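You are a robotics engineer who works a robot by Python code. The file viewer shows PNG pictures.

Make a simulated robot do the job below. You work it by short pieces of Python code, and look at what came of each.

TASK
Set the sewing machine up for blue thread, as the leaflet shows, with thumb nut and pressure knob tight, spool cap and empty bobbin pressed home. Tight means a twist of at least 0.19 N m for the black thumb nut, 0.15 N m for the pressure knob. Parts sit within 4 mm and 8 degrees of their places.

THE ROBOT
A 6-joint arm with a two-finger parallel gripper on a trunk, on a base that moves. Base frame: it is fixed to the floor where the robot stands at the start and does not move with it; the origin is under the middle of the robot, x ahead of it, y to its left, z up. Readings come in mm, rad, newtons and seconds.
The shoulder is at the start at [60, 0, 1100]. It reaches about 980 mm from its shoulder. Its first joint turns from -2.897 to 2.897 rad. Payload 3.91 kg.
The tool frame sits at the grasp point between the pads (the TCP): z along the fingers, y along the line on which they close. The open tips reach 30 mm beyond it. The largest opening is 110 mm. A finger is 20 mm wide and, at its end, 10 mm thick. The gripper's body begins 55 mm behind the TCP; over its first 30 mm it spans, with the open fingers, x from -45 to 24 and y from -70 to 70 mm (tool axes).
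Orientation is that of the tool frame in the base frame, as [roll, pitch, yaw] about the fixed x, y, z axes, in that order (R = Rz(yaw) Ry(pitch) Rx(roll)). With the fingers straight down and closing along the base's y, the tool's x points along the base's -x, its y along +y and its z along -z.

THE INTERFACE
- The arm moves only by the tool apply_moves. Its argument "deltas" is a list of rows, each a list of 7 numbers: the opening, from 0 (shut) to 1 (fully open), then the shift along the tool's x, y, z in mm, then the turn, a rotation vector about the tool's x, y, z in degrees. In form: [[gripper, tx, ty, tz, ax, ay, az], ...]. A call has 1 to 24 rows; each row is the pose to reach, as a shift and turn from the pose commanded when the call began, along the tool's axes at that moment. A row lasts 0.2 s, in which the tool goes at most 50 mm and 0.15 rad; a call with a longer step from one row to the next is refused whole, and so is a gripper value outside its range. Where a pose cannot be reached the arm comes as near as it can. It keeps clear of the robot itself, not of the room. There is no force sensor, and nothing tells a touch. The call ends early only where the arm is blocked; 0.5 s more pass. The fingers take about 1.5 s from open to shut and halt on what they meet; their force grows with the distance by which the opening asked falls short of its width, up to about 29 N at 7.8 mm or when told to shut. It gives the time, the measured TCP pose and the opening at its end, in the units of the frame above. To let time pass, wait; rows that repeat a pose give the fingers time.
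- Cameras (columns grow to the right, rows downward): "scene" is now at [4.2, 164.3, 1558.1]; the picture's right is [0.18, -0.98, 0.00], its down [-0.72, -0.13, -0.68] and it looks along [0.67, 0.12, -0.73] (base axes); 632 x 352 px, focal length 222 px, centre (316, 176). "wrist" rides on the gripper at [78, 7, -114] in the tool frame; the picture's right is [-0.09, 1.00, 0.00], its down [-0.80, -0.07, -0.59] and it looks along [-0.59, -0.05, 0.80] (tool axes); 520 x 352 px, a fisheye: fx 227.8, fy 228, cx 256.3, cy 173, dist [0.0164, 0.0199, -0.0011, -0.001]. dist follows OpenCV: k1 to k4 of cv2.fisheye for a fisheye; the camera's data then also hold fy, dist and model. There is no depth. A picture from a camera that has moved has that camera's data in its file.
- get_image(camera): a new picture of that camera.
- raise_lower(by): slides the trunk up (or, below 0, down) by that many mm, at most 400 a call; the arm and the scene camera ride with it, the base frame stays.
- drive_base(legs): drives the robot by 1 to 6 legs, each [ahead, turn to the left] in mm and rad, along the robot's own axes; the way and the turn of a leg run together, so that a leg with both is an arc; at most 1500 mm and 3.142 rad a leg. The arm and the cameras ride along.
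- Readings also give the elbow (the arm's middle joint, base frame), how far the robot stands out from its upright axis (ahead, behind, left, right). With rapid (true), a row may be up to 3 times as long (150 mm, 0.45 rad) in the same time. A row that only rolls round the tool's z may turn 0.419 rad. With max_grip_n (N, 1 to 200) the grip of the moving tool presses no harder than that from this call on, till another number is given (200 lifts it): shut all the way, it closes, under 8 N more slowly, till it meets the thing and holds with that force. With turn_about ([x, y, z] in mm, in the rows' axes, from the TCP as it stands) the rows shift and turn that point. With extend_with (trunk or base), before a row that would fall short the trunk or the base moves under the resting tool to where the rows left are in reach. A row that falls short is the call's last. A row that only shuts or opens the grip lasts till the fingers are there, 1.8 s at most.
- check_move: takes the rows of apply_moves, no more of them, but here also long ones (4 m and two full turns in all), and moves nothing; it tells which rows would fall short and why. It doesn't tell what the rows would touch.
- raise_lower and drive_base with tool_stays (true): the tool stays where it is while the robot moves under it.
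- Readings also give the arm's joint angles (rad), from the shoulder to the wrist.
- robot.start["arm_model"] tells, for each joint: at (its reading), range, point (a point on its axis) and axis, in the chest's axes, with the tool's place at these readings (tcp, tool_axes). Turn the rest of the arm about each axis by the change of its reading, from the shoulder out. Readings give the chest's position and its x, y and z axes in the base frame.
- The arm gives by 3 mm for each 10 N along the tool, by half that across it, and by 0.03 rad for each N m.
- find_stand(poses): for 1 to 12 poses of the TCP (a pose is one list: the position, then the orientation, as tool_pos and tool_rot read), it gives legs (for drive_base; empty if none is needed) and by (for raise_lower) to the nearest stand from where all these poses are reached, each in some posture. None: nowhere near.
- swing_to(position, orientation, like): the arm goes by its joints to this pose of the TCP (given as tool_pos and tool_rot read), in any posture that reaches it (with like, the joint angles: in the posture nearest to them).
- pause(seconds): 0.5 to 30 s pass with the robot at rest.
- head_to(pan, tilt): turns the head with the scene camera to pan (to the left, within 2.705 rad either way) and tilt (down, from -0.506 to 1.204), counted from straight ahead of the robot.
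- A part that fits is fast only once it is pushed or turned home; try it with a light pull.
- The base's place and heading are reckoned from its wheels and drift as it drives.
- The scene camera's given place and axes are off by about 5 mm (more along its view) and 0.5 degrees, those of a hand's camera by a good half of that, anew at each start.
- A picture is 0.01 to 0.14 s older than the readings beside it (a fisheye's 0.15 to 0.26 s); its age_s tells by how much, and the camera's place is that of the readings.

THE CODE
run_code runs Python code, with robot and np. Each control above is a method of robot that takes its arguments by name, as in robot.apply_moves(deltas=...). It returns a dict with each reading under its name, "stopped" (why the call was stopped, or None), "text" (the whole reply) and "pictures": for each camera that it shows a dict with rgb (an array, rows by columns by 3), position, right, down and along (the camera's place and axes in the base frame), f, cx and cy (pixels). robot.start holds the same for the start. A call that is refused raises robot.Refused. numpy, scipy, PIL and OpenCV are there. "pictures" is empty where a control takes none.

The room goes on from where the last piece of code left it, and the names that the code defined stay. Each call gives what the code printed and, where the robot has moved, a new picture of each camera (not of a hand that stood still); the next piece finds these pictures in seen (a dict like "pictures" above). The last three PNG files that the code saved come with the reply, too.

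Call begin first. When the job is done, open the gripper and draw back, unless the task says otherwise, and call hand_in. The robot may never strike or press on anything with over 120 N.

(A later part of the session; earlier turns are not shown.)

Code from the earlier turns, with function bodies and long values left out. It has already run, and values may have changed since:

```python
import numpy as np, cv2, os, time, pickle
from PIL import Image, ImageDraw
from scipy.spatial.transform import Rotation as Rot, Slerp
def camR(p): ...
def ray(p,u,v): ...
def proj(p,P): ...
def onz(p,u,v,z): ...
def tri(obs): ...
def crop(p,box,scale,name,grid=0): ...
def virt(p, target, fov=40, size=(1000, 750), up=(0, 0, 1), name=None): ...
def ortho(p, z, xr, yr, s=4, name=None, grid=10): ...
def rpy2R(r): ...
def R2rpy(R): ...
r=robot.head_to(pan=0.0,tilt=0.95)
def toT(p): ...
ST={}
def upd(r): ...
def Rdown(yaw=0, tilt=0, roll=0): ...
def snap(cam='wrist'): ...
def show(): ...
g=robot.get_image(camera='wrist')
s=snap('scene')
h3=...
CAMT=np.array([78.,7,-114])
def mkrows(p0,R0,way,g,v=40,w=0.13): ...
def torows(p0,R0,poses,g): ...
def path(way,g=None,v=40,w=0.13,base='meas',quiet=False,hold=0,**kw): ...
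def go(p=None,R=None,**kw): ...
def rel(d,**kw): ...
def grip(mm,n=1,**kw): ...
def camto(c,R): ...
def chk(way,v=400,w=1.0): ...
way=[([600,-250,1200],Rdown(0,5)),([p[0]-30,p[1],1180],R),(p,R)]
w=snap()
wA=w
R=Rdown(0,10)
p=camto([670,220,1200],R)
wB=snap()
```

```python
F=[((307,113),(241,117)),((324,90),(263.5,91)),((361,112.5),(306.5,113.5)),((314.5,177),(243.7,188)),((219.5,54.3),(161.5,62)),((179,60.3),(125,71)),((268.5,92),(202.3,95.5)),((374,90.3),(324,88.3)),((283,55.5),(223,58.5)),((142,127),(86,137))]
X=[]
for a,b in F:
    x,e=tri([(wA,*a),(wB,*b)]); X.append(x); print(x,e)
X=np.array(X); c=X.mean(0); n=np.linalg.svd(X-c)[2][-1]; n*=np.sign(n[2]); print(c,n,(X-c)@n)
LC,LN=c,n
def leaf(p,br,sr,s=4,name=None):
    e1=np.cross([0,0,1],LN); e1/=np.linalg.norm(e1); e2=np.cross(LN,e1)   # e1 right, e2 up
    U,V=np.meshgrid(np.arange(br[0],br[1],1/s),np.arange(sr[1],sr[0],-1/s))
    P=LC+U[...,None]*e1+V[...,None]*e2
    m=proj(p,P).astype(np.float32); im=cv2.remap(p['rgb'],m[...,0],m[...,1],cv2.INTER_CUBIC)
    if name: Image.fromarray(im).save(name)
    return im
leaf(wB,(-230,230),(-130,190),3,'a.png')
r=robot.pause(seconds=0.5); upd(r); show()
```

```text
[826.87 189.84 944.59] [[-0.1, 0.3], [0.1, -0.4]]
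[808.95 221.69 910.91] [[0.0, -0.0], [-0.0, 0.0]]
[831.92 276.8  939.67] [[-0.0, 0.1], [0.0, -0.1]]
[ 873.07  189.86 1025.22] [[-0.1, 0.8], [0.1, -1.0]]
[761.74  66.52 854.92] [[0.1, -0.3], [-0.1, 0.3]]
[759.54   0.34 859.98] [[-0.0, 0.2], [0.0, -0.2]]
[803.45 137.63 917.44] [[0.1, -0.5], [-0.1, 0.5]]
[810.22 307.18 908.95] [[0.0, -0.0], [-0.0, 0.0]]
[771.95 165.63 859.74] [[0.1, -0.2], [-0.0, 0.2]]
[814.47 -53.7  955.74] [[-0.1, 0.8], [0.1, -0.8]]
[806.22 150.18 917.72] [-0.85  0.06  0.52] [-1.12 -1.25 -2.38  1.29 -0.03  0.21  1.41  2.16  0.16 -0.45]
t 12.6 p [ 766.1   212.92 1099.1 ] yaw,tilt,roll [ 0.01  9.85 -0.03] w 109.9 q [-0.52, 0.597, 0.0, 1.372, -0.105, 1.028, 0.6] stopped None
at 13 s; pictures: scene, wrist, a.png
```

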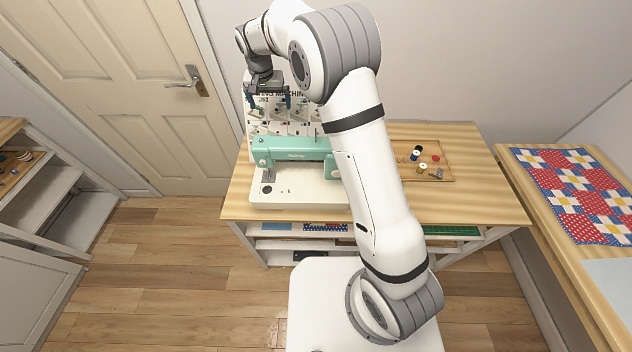

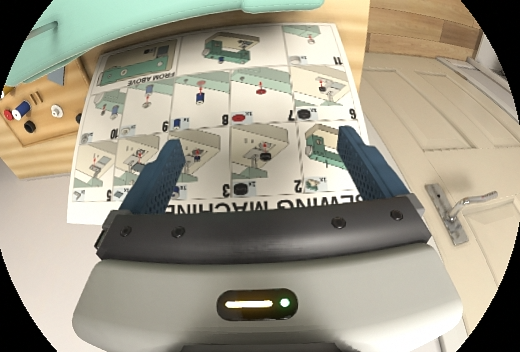

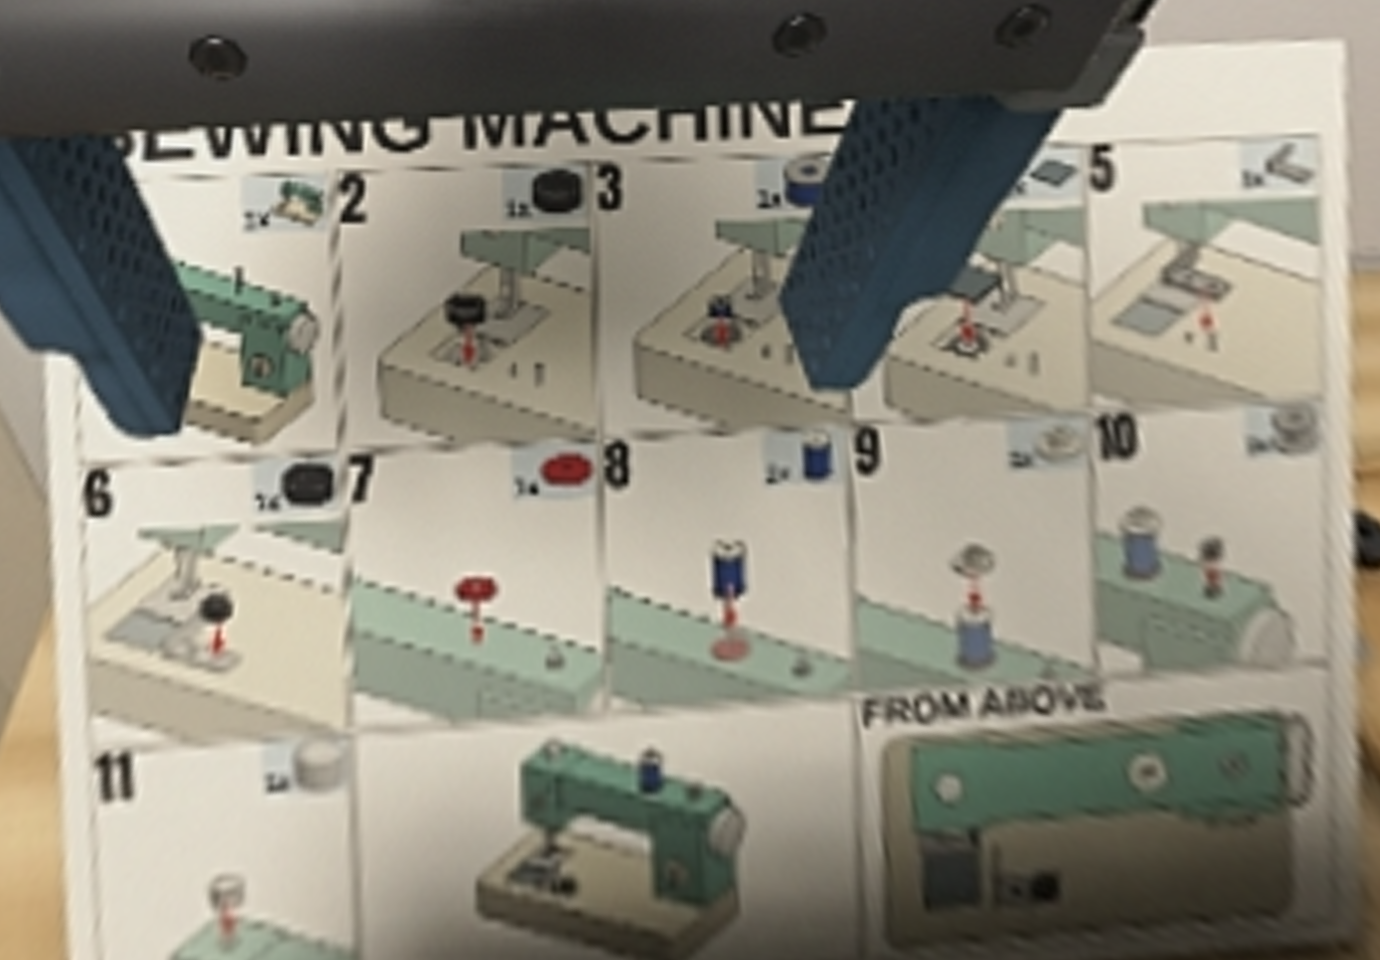

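```python
def look(cam='wrist',t=0.5):
    upd(robot.pause(seconds=t)); return snap(cam)
LP=[]
R=Rdown(0,10)
for b in (260,190,120,40,-10):
    go(camto([700,b,1135],R),R); LP.append(look())
def match(p,q,n=500):
    s=cv2.SIFT_create(n); 
    def f(p):
        g=cv2.resize(cv2.cvtColor(p['rgb'],cv2.COLOR_RGB2GRAY),None,fx=2,fy=2,interpolation=cv2.INTER_CUBIC); k,d=s.detectAndCompute(g,None); return np.array([(np.array(x.pt)+.5)/2-.5 for x in k]),d
    k1,d1=f(p);k2,d2=f(q); M=cv2.BFMatcher().knnMatch(d1,d2,k=2)
    return [(k1[m.queryIdx],k2[m.trainIdx]) for m,n_ in M if m.distance<0.7*n_.distance and np.linalg.norm(k1[m.queryIdx]-k2[m.trainIdx])>4]
X=[]
for i in range(4):
    for a,b in match(LP[i],LP[i+1],2000):
        x,e=tri([(LP[i],*a),(LP[i+1],*b)])
        if np.abs(e).max()<0.7 and abs((x-LC)@LN)<25 and x[2]>830: X.append(x)
X=np.array(X)
for _ in range(4):
    c=X.mean(0); n=np.linalg.svd(X-c)[2][-1]; n*=np.sign(n[2]); d=(X-c)@n; print(len(X),c,n,d.std()); X=X[np.abs(d)<2*d.std()]
LN=n; LC=LC-n*((LC-c)@n)
leaf(LP[0],(-210,20),(-130,150),5,'a.png'); leaf(LP[2],(-80,140),(-130,150),5,'b.png'); leaf(LP[4],(20,240),(-130,150),5,'c.png')
```

```text
t 13.6 p [ 795.19  253.75 1034.6 ] yaw,tilt,roll [ 0.01 10.2  -0.09] w 109.9 q [-0.552, 0.777, 0.0, 1.23, -0.12, 0.99, 0.642] stopped None
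t 15.0 p [ 798.71  182.86 1036.1 ] yaw,tilt,roll [-0.16 10.2   0.55] w 109.9 q [-0.45, 0.684, 0.0, 1.4, -0.096, 0.897, 0.536] stopped None
t 16.2 p [ 794.8   112.43 1035.3 ] yaw,tilt,roll [0.01 9.85 0.03] w 109.9 q [-0.349, 0.613, 0.0, 1.527, -0.084, 0.845, 0.431] stopped None
t 17.8 p [ 796.31   32.3  1035.9 ] yaw,tilt,roll [ 0.01 10.26 -0.02] w 109.9 q [-0.218, 0.555, 0.0, 1.627, -0.059, 0.787, 0.286] stopped None
t 19.1 p [ 796.99  -15.01 1036.6 ] yaw,tilt,roll [0.07 9.85 0.09] w 109.9 q [-0.131, 0.539, 0.0, 1.653, -0.037, 0.782, 0.185] stopped None
607 [798.75 141.24 930.95] [-0.87  0.02  0.49] 5.1543599173389625
596 [798.76 143.02 931.23] [-0.87  0.02  0.49] 4.895807477504721
588 [798.72 143.89 931.41] [-0.87  0.02  0.49] 4.77919974842304
584 [798.72 145.   931.5 ] [-0.87  0.02  0.49] 4.724408779828061
at 20 s; pictures: scene, wrist, a.png, b.png, c.png
```

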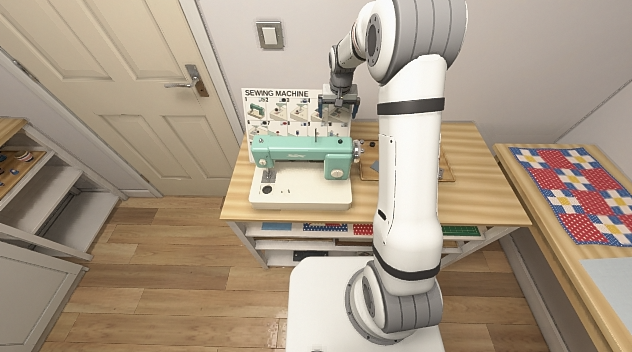

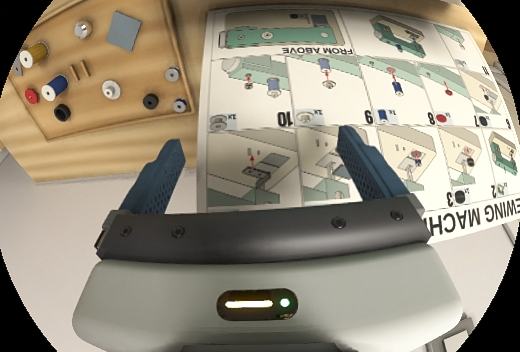

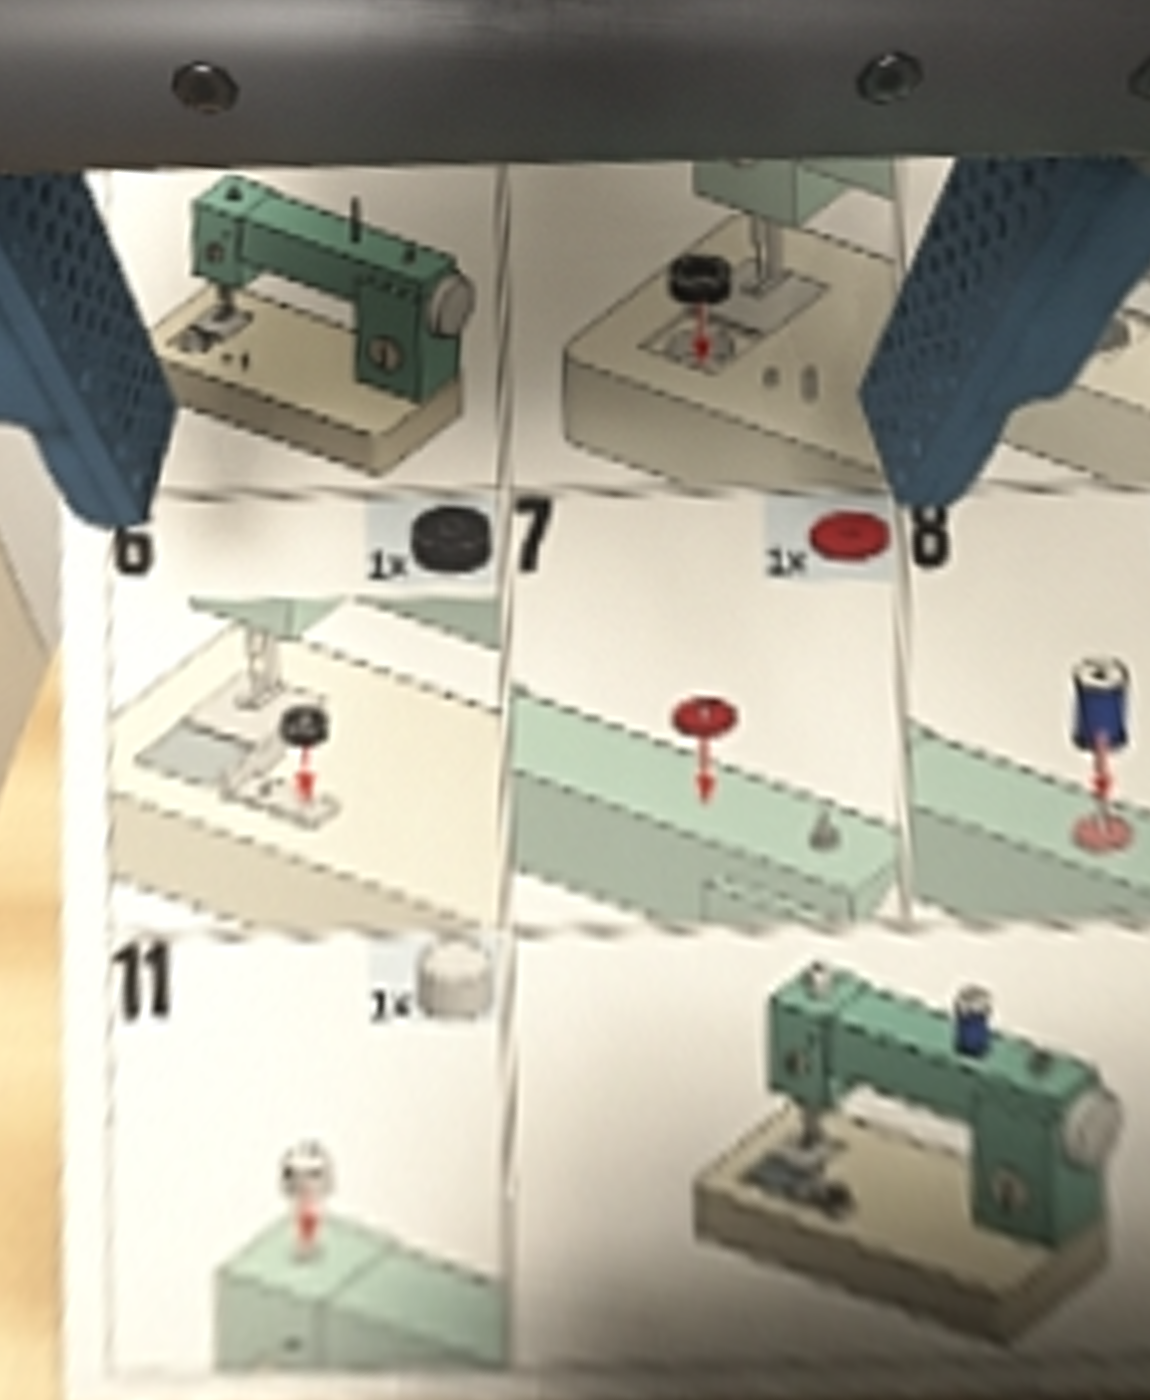

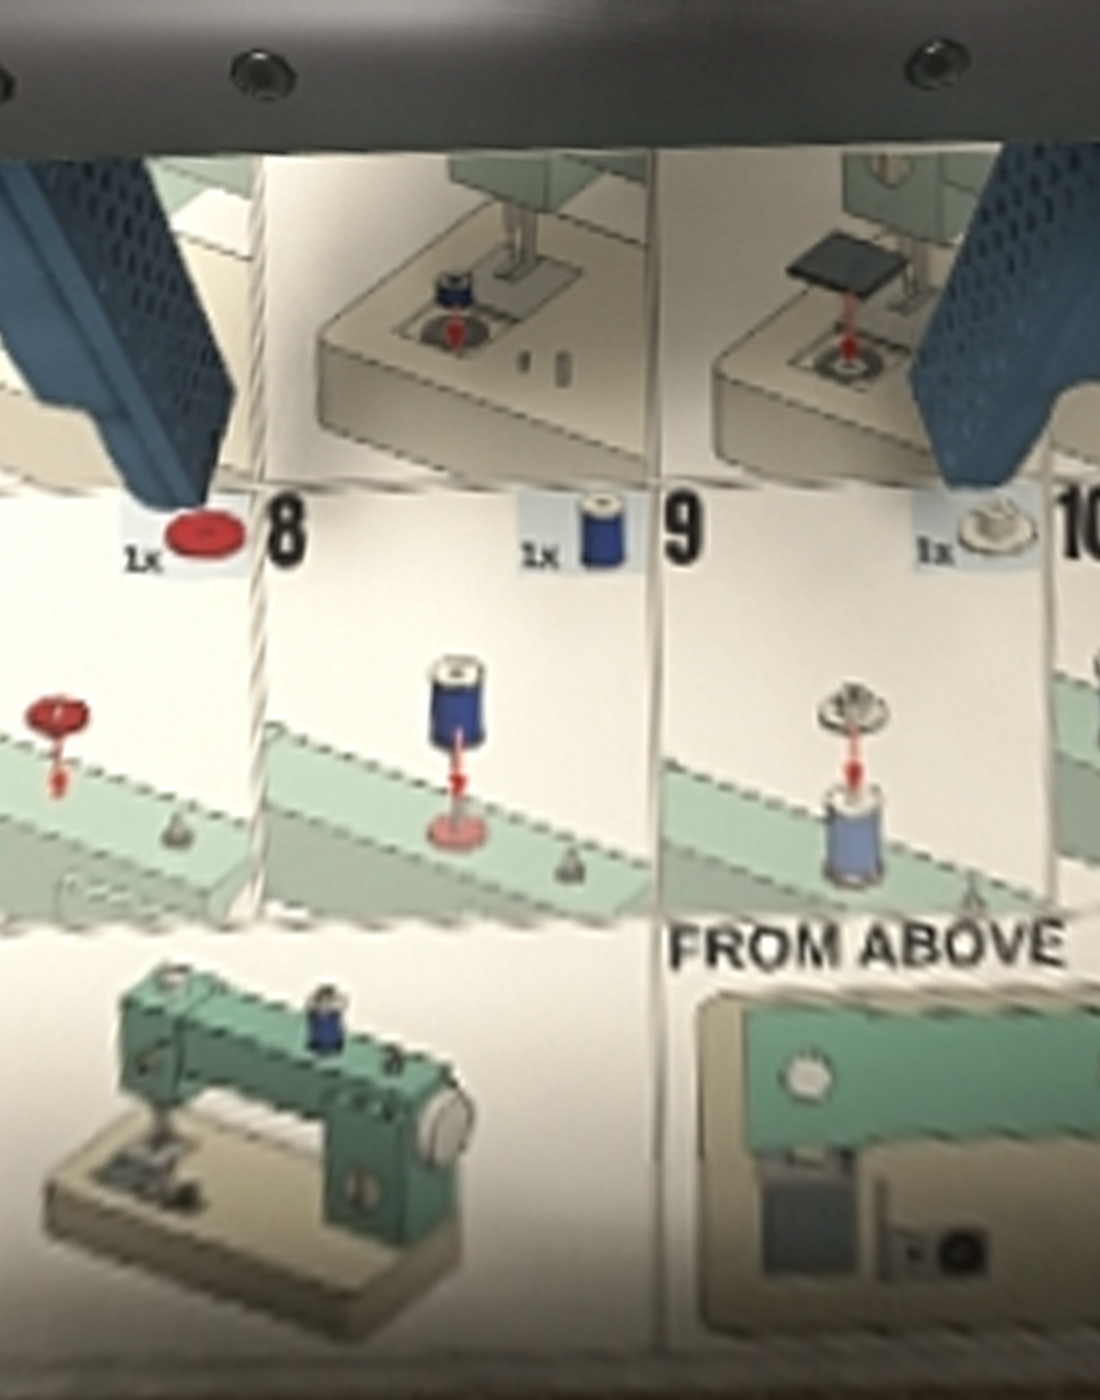

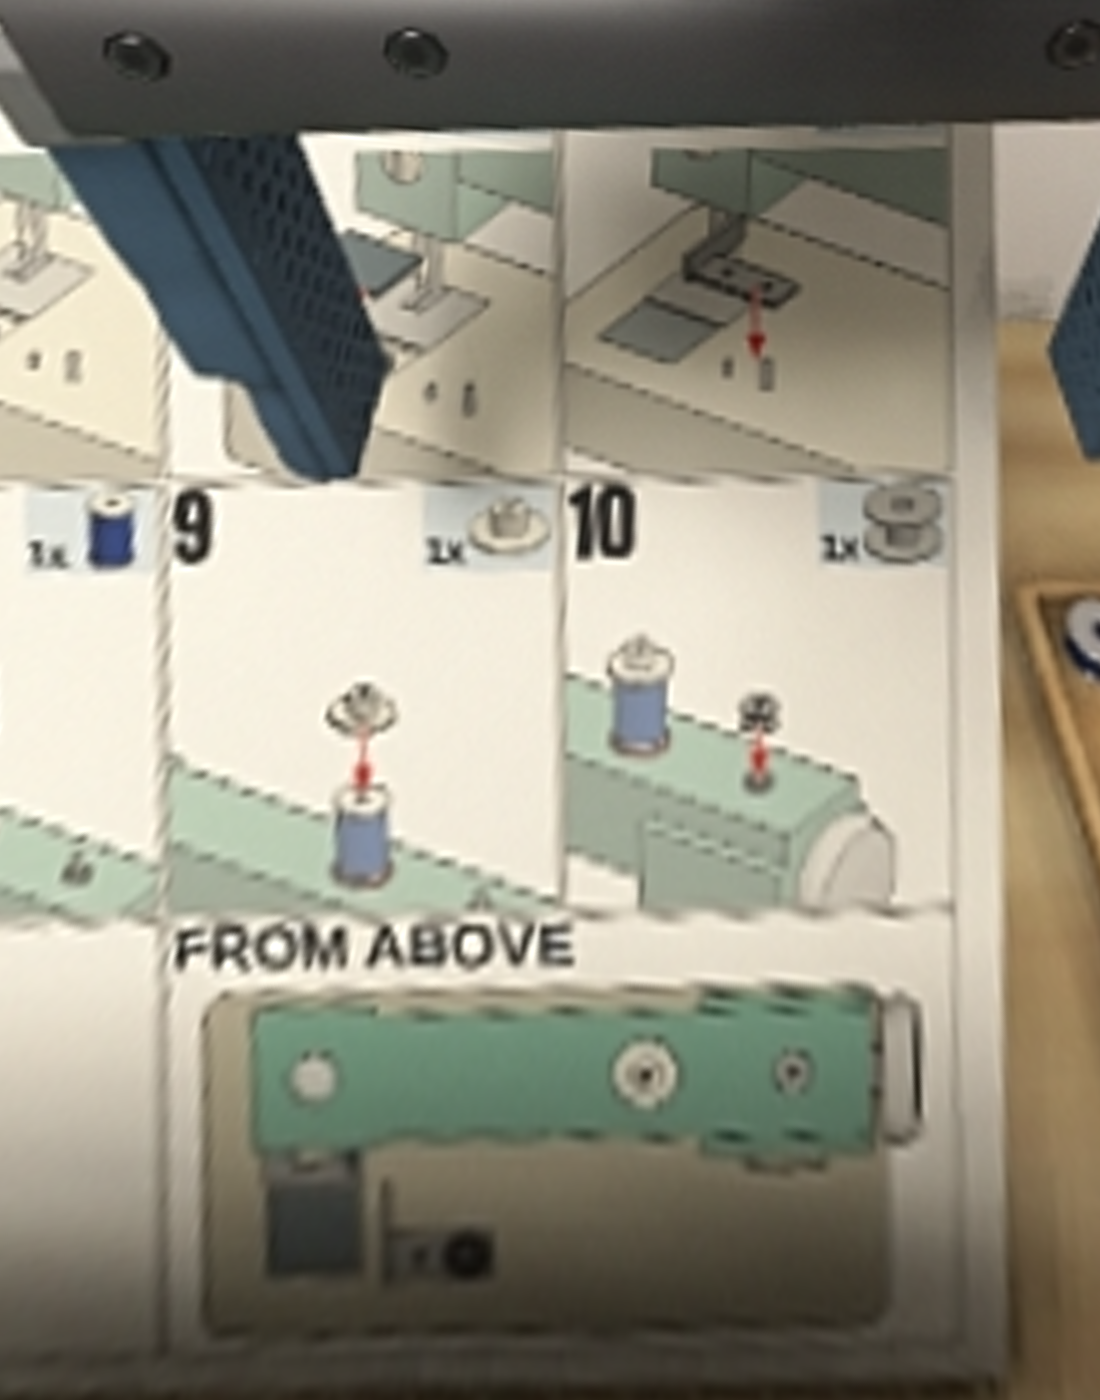

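```python
R=Rdown(0,22)
LQ=[]
for b in (0,150):
    go(camto([690,b,1150],R),R); LQ.append(look())
leaf(LQ[0],(50,240),(30,160),7,'a.png'); leaf(LQ[1],(-110,100),(30,160),7,'b.png')
```

```text
t 20.4 p [ 804.82   -6.33 1072.8 ] yaw,tilt,roll [ 0.01 21.77  0.09] w 109.9 q [-0.162, 0.442, 0.0, 1.74, -0.124, 0.59, 0.283] stopped None
t 22.1 p [ 805.26  141.51 1071.9 ] yaw,tilt,roll [-0.05 22.23 -0.15] w 109.9 q [-0.417, 0.546, 0.0, 1.573, -0.264, 0.689, 0.623] stopped None
at 23 s; pictures: scene, wrist, a.png, b.png
```

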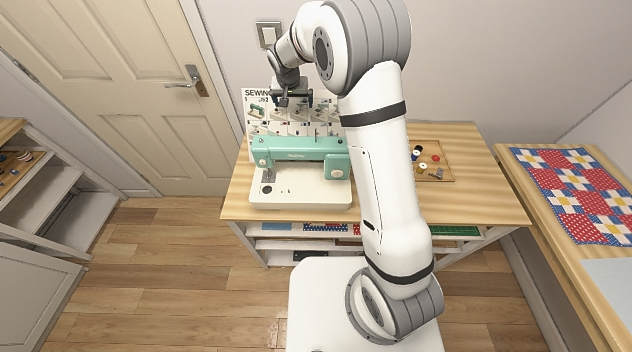

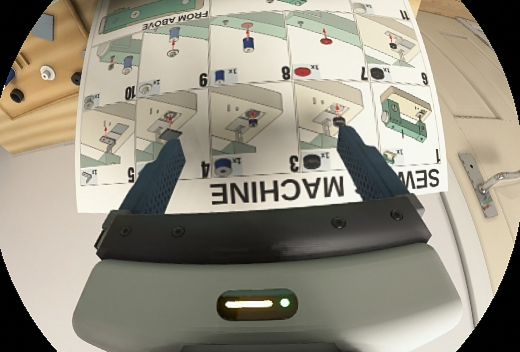

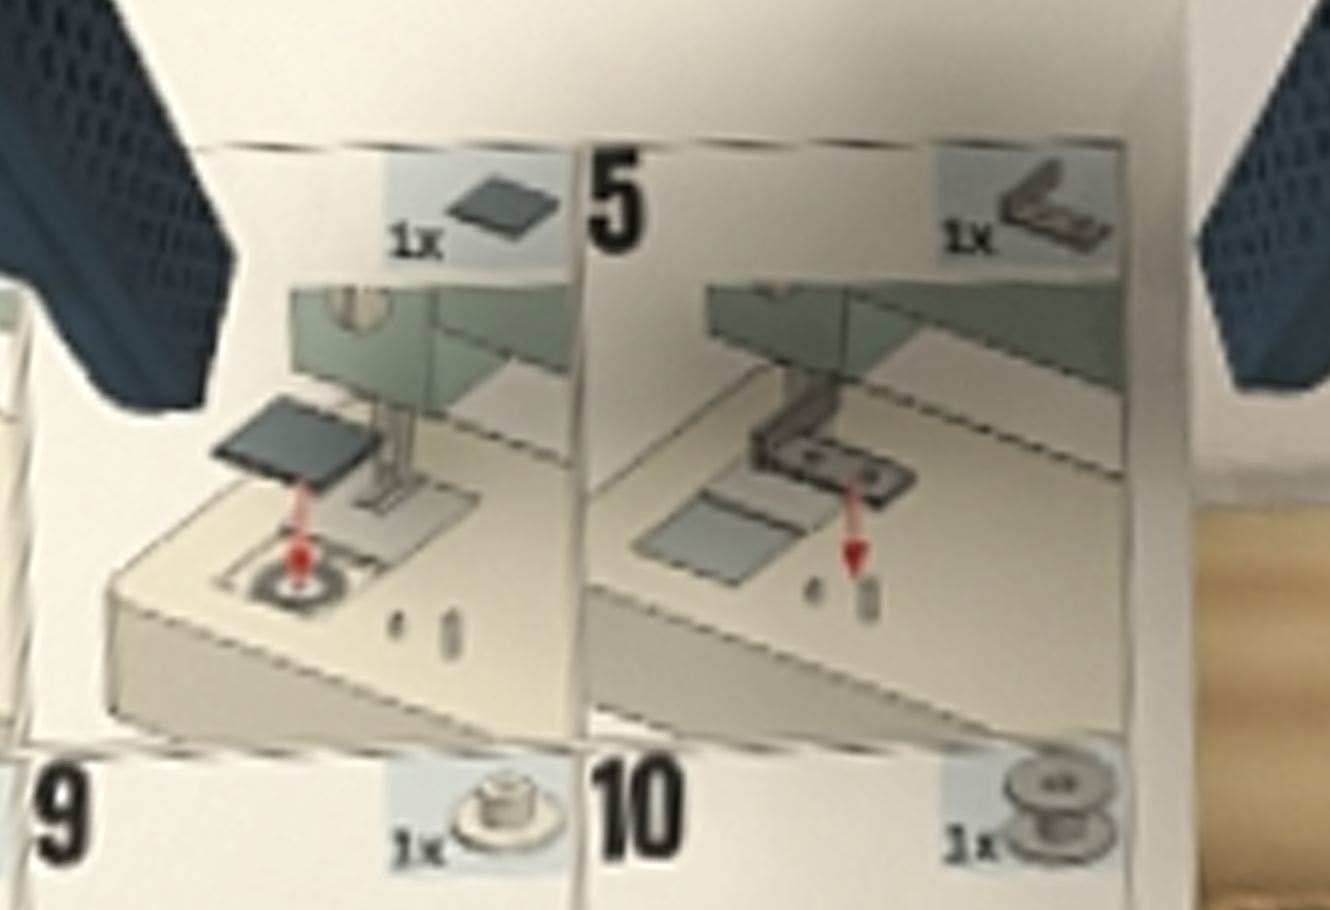

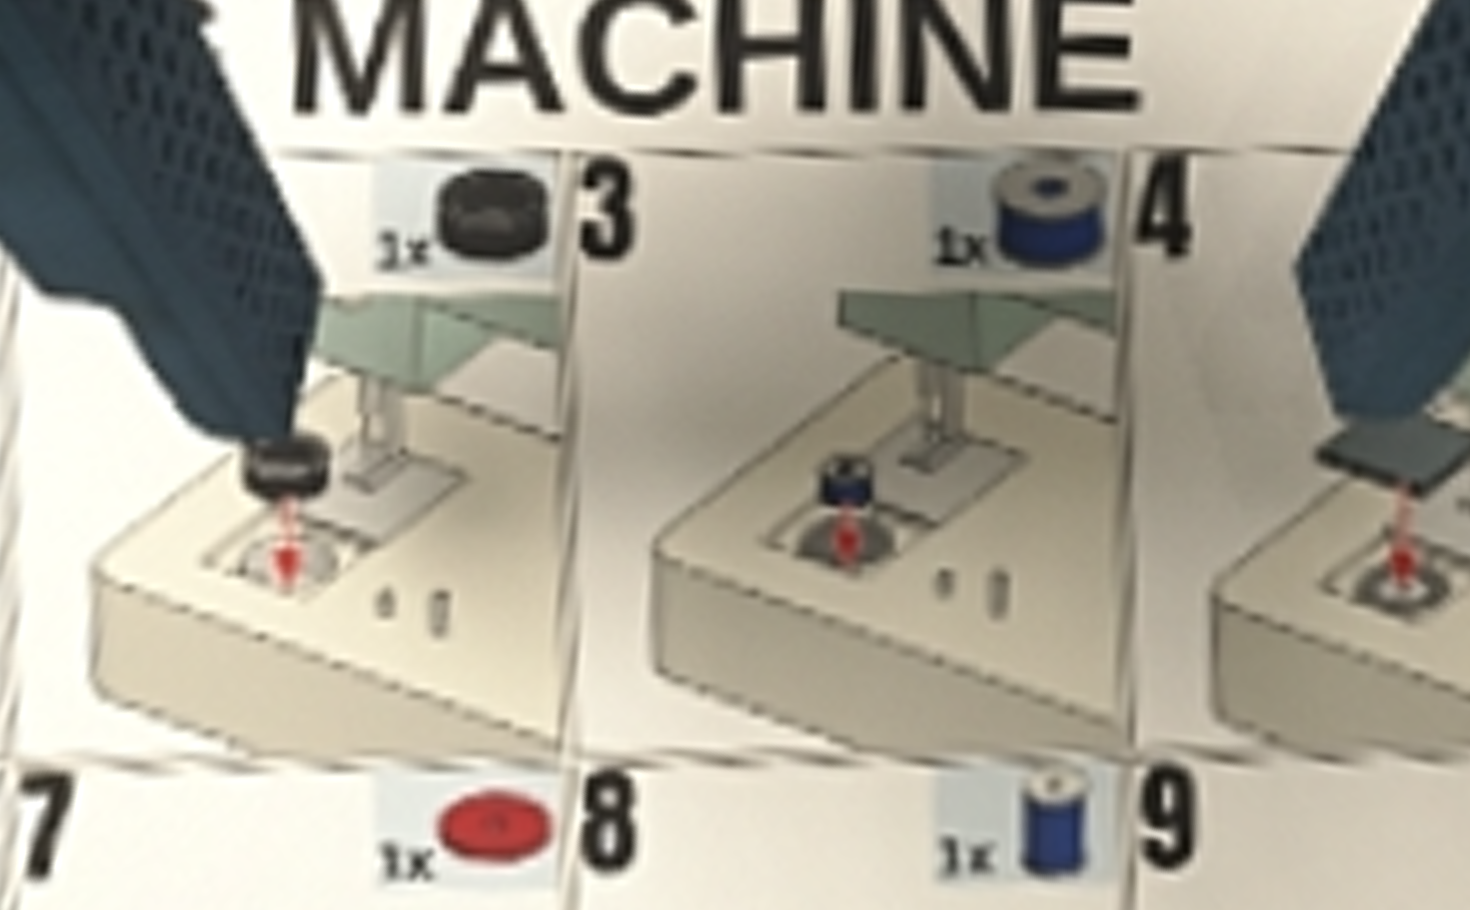

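```python
path([([780,130,1160],Rdown(0,10)),([780,-300,1160],Rdown(0,0)),([780,-320,960],Rdown(0,0))])
T1=look()
ortho(T1,810,(640,900),(-520,-110),3.4,'a.png',20)
go([800,-230,930],Rdown(0,0)); T2=look()
ortho(T2,810,(680,900),(-350,-110),5.5,'b.png',20)
go([760,-420,930],Rdown(0,0)); T3=look()
ortho(T3,810,(650,870),(-520,-280),5.5,'c.png',20)
```

```text
t 27.0 p [ 782.28 -319.38  962.  ] yaw,tilt,roll [0.01 0.11 0.09] w 109.9 q [0.389, 0.744, 0.0, 1.503, 0.005, 0.895, -0.361] stopped None
t 28.6 p [ 799.08 -228.46  931.9 ] yaw,tilt,roll [ 0.01 -0.11 -0.21] w 109.9 q [0.232, 0.77, 0.0, 1.548, -0.005, 0.826, -0.199] stopped None
t 30.5 p [ 759.34 -422.18  928.8 ] yaw,tilt,roll [ 0.01 -0.06  0.21] w 109.9 q [0.552, 0.841, 0.0, 1.412, 0.003, 0.89, -0.524] stopped None
at 31 s; pictures: scene, wrist, a.png, b.png, c.png
```

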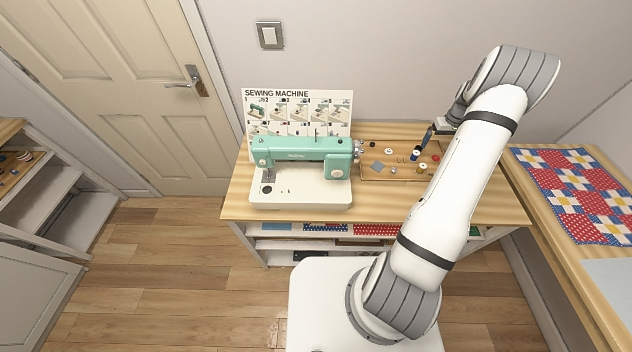

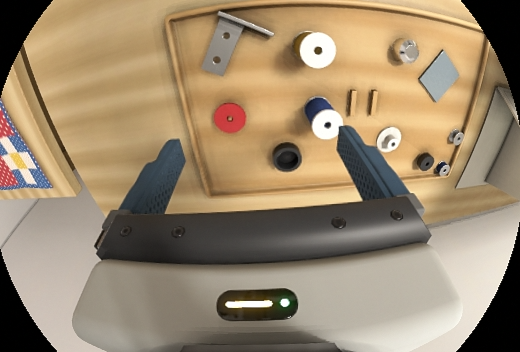

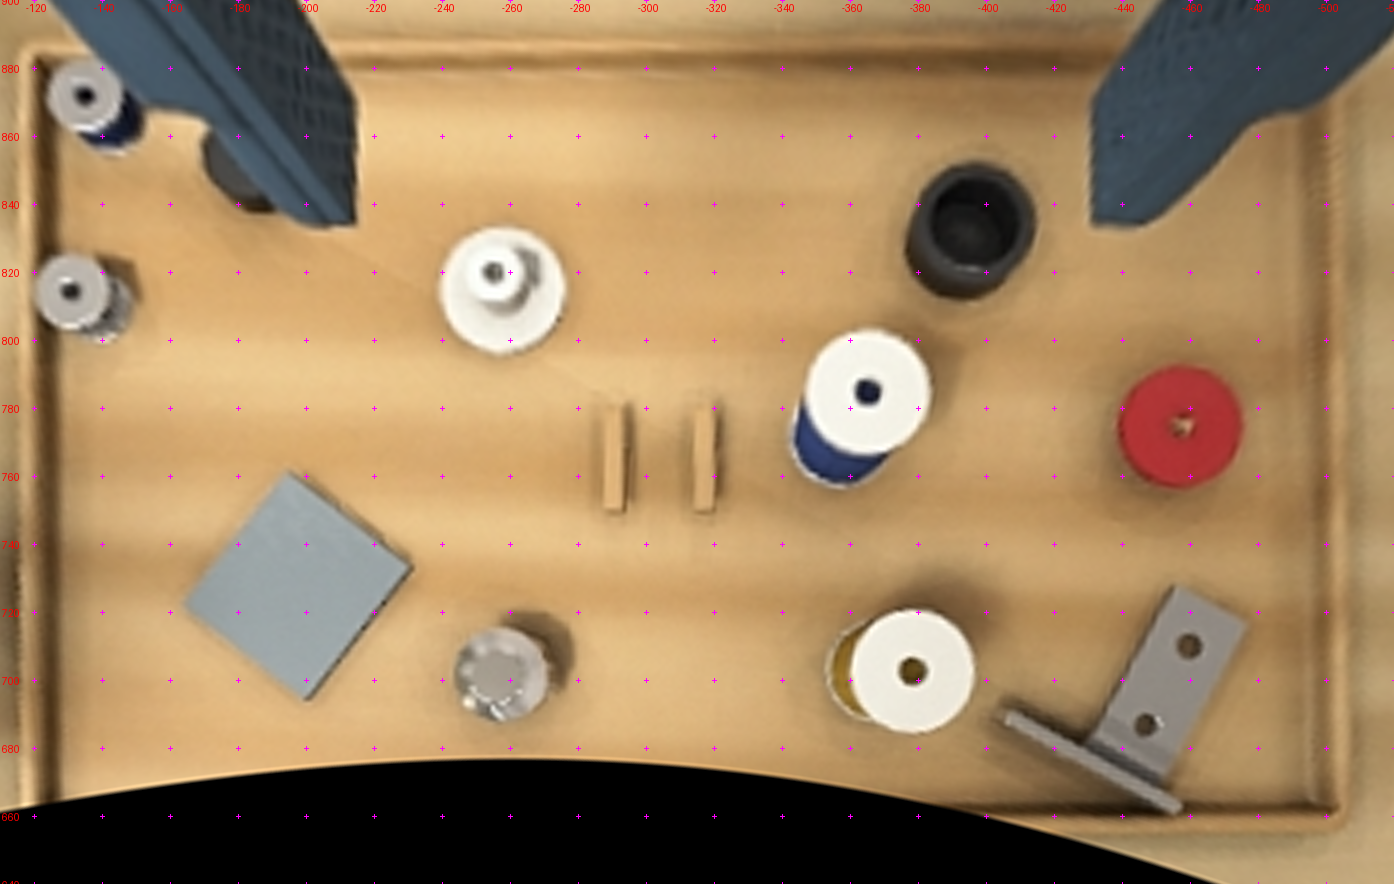

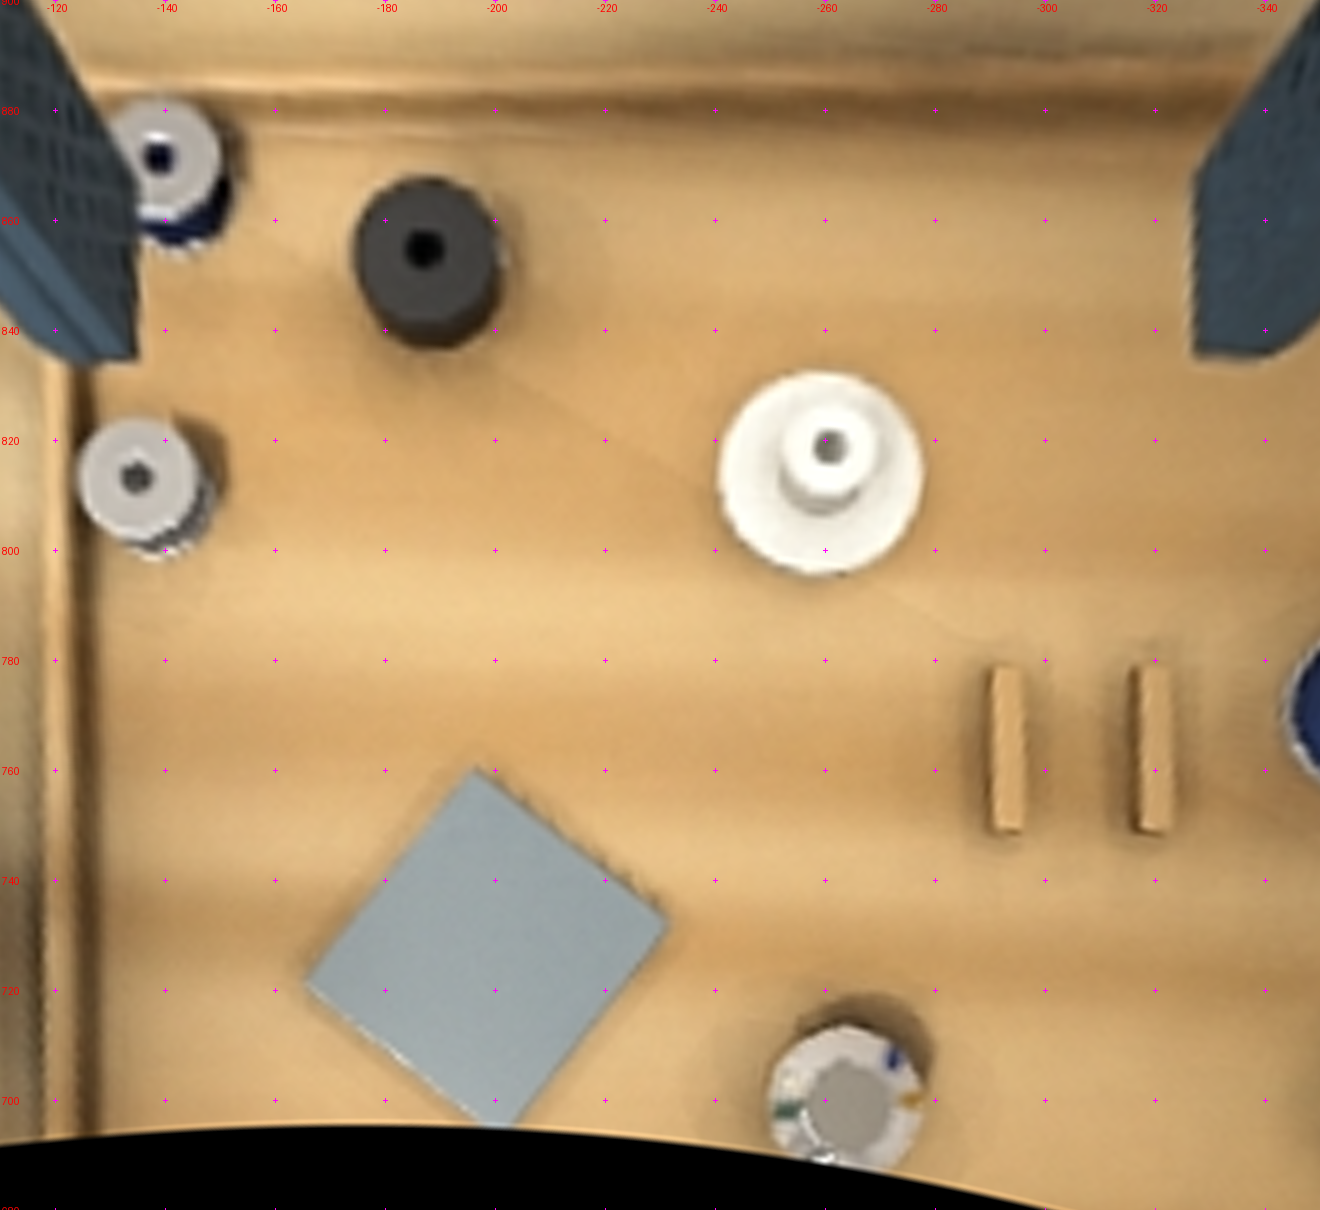

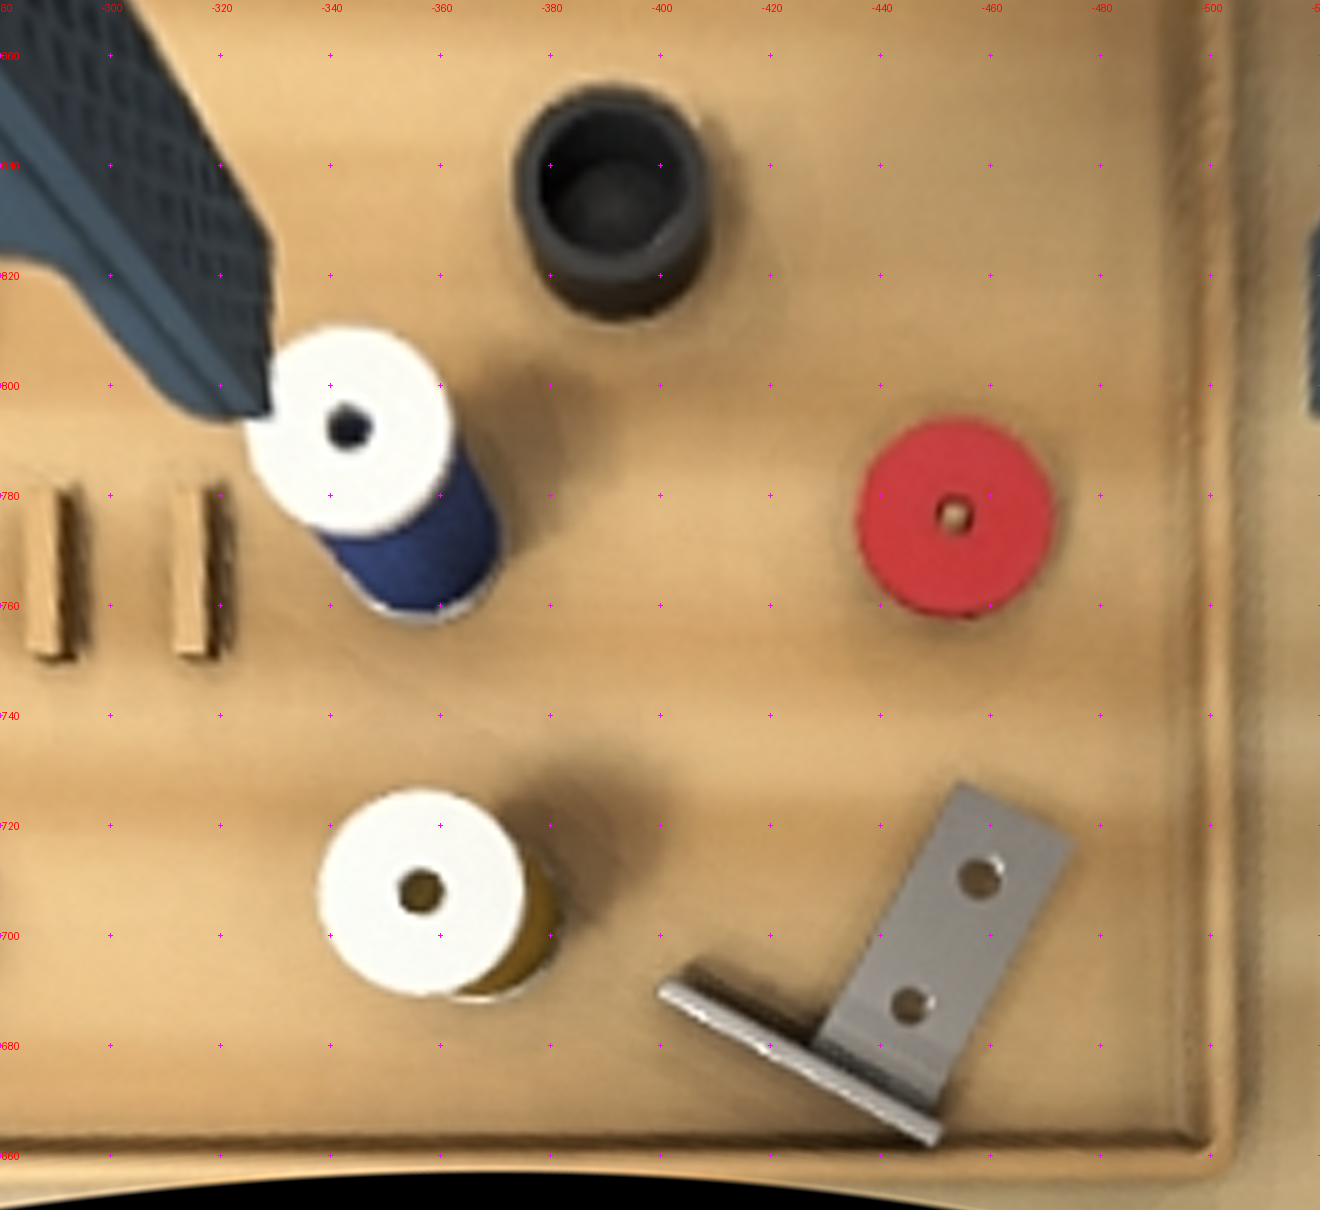

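```python
TP=[T1,T2,T3]
poses=[([770,-380,925],Rdown(45,0)),([770,-350,925],Rdown(90,0)),([760,-340,930],Rdown(135,0)),([770,-340,925],Rdown(60,20)),([760,-340,915],Rdown(0,25)),([770,-320,925],Rdown(-45,10)),([770,-330,925],Rdown(-90,0)),([780,-320,925],Rdown(0,0,15)),([780,-320,925],Rdown(0,0,-15))]
for p,R in poses:
    go(p,R,w=0.14); TP.append(look()); print('   ',ST['p'],ST['p']-p)
ims=[cv2.resize(p['rgb'][:230],None,fx=1,fy=1) for p in TP]
Image.fromarray(np.vstack([np.hstack(ims[i:i+3]) for i in range(0,12,3)])).save('a.png')
```

```text
t 32.5 p [ 768.83 -380.76  925.3 ] yaw,tilt,roll [45.22 -0.17  0.09] w 109.9 q [0.485, 0.822, 0.0, 1.463, -0.005, 0.859, -1.239] stopped None
    [ 768.83 -381.08  925.1 ] [-1.17 -1.08  0.1 ]
t 34.5 p [ 770.83 -347.3   923.4 ] yaw,tilt,roll [89.97  0.06 -0.03] w 109.9 q [0.435, 0.799, 0.0, 1.517, 0.003, 0.826, -1.976] stopped None
    [ 770.71 -347.68  923.3 ] [ 0.71  2.32 -1.7 ]
t 36.6 p [ 759.43 -339.74  932.2 ] yaw,tilt,roll [135.06  -0.     0.15] w 109.9 q [0.433, 0.761, 0.0, 1.569, 0.0, 0.812, -2.759] stopped None
    [ 759.5  -339.86  932.3 ] [-0.5   0.14  2.3 ]
t 39.6 p [ 772.08 -340.02  923.5 ] yaw,tilt,roll [59.89 20.11 -0.21] w 109.9 q [0.541, 0.801, 0.0, 1.552, 0.482, 0.84, -1.888] stopped None
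    [ 772.08 -340.02  923.5 ] [ 2.08 -0.02 -1.5 ]
t 42.1 p [ 758.08 -341.61  915.4 ] yaw,tilt,roll [-0.22 24.98 -0.03] w 109.9 q [0.499, 0.677, 0.0, 1.873, 0.777, 0.272, -1.185] stopped None
    [ 758.08 -341.61  915.4 ] [-1.92 -1.61  0.4 ]
t 44.2 p [ 768.94 -319.92  925.4 ] yaw,tilt,roll [-44.86  10.03   0.21] w 109.9 q [0.37, 0.716, 0.0, 1.695, -0.133, 0.576, 0.552] stopped None
    [ 770.93 -320.58  926.7 ] [ 0.93 -0.58  1.7 ]
t 46.3 p [ 770.89 -328.99  923.3 ] yaw,tilt,roll [-90.24  -0.06  -0.15] w 109.9 q [0.408, 0.787, 0.0, 1.541, 0.0, 0.817, 1.197] stopped None
    [ 772.06 -329.59  923.1 ] [ 2.06  0.41 -1.9 ]
t 49.6 p [ 778.96 -318.6   924.7 ] yaw,tilt,roll [ 0.07 -0.11 14.64] w 109.9 q [0.466, 0.84, 0.0, 1.447, 0.279, 0.984, -0.607] stopped None
    [ 779.94 -319.14  925.2 ] [-0.06  0.86  0.2 ]
t 51.3 p [ 778.46 -320.44  926.5 ] yaw,tilt,roll [ -0.05   0.34 -15.05] w 109.9 q [0.305, 0.763, 0.0, 1.604, -0.379, 0.731, 0.005] stopped None
    [ 778.33 -320.18  926.6 ] [-1.67 -0.18  1.6 ]
at 52 s; pictures: scene, wrist, a.png
```

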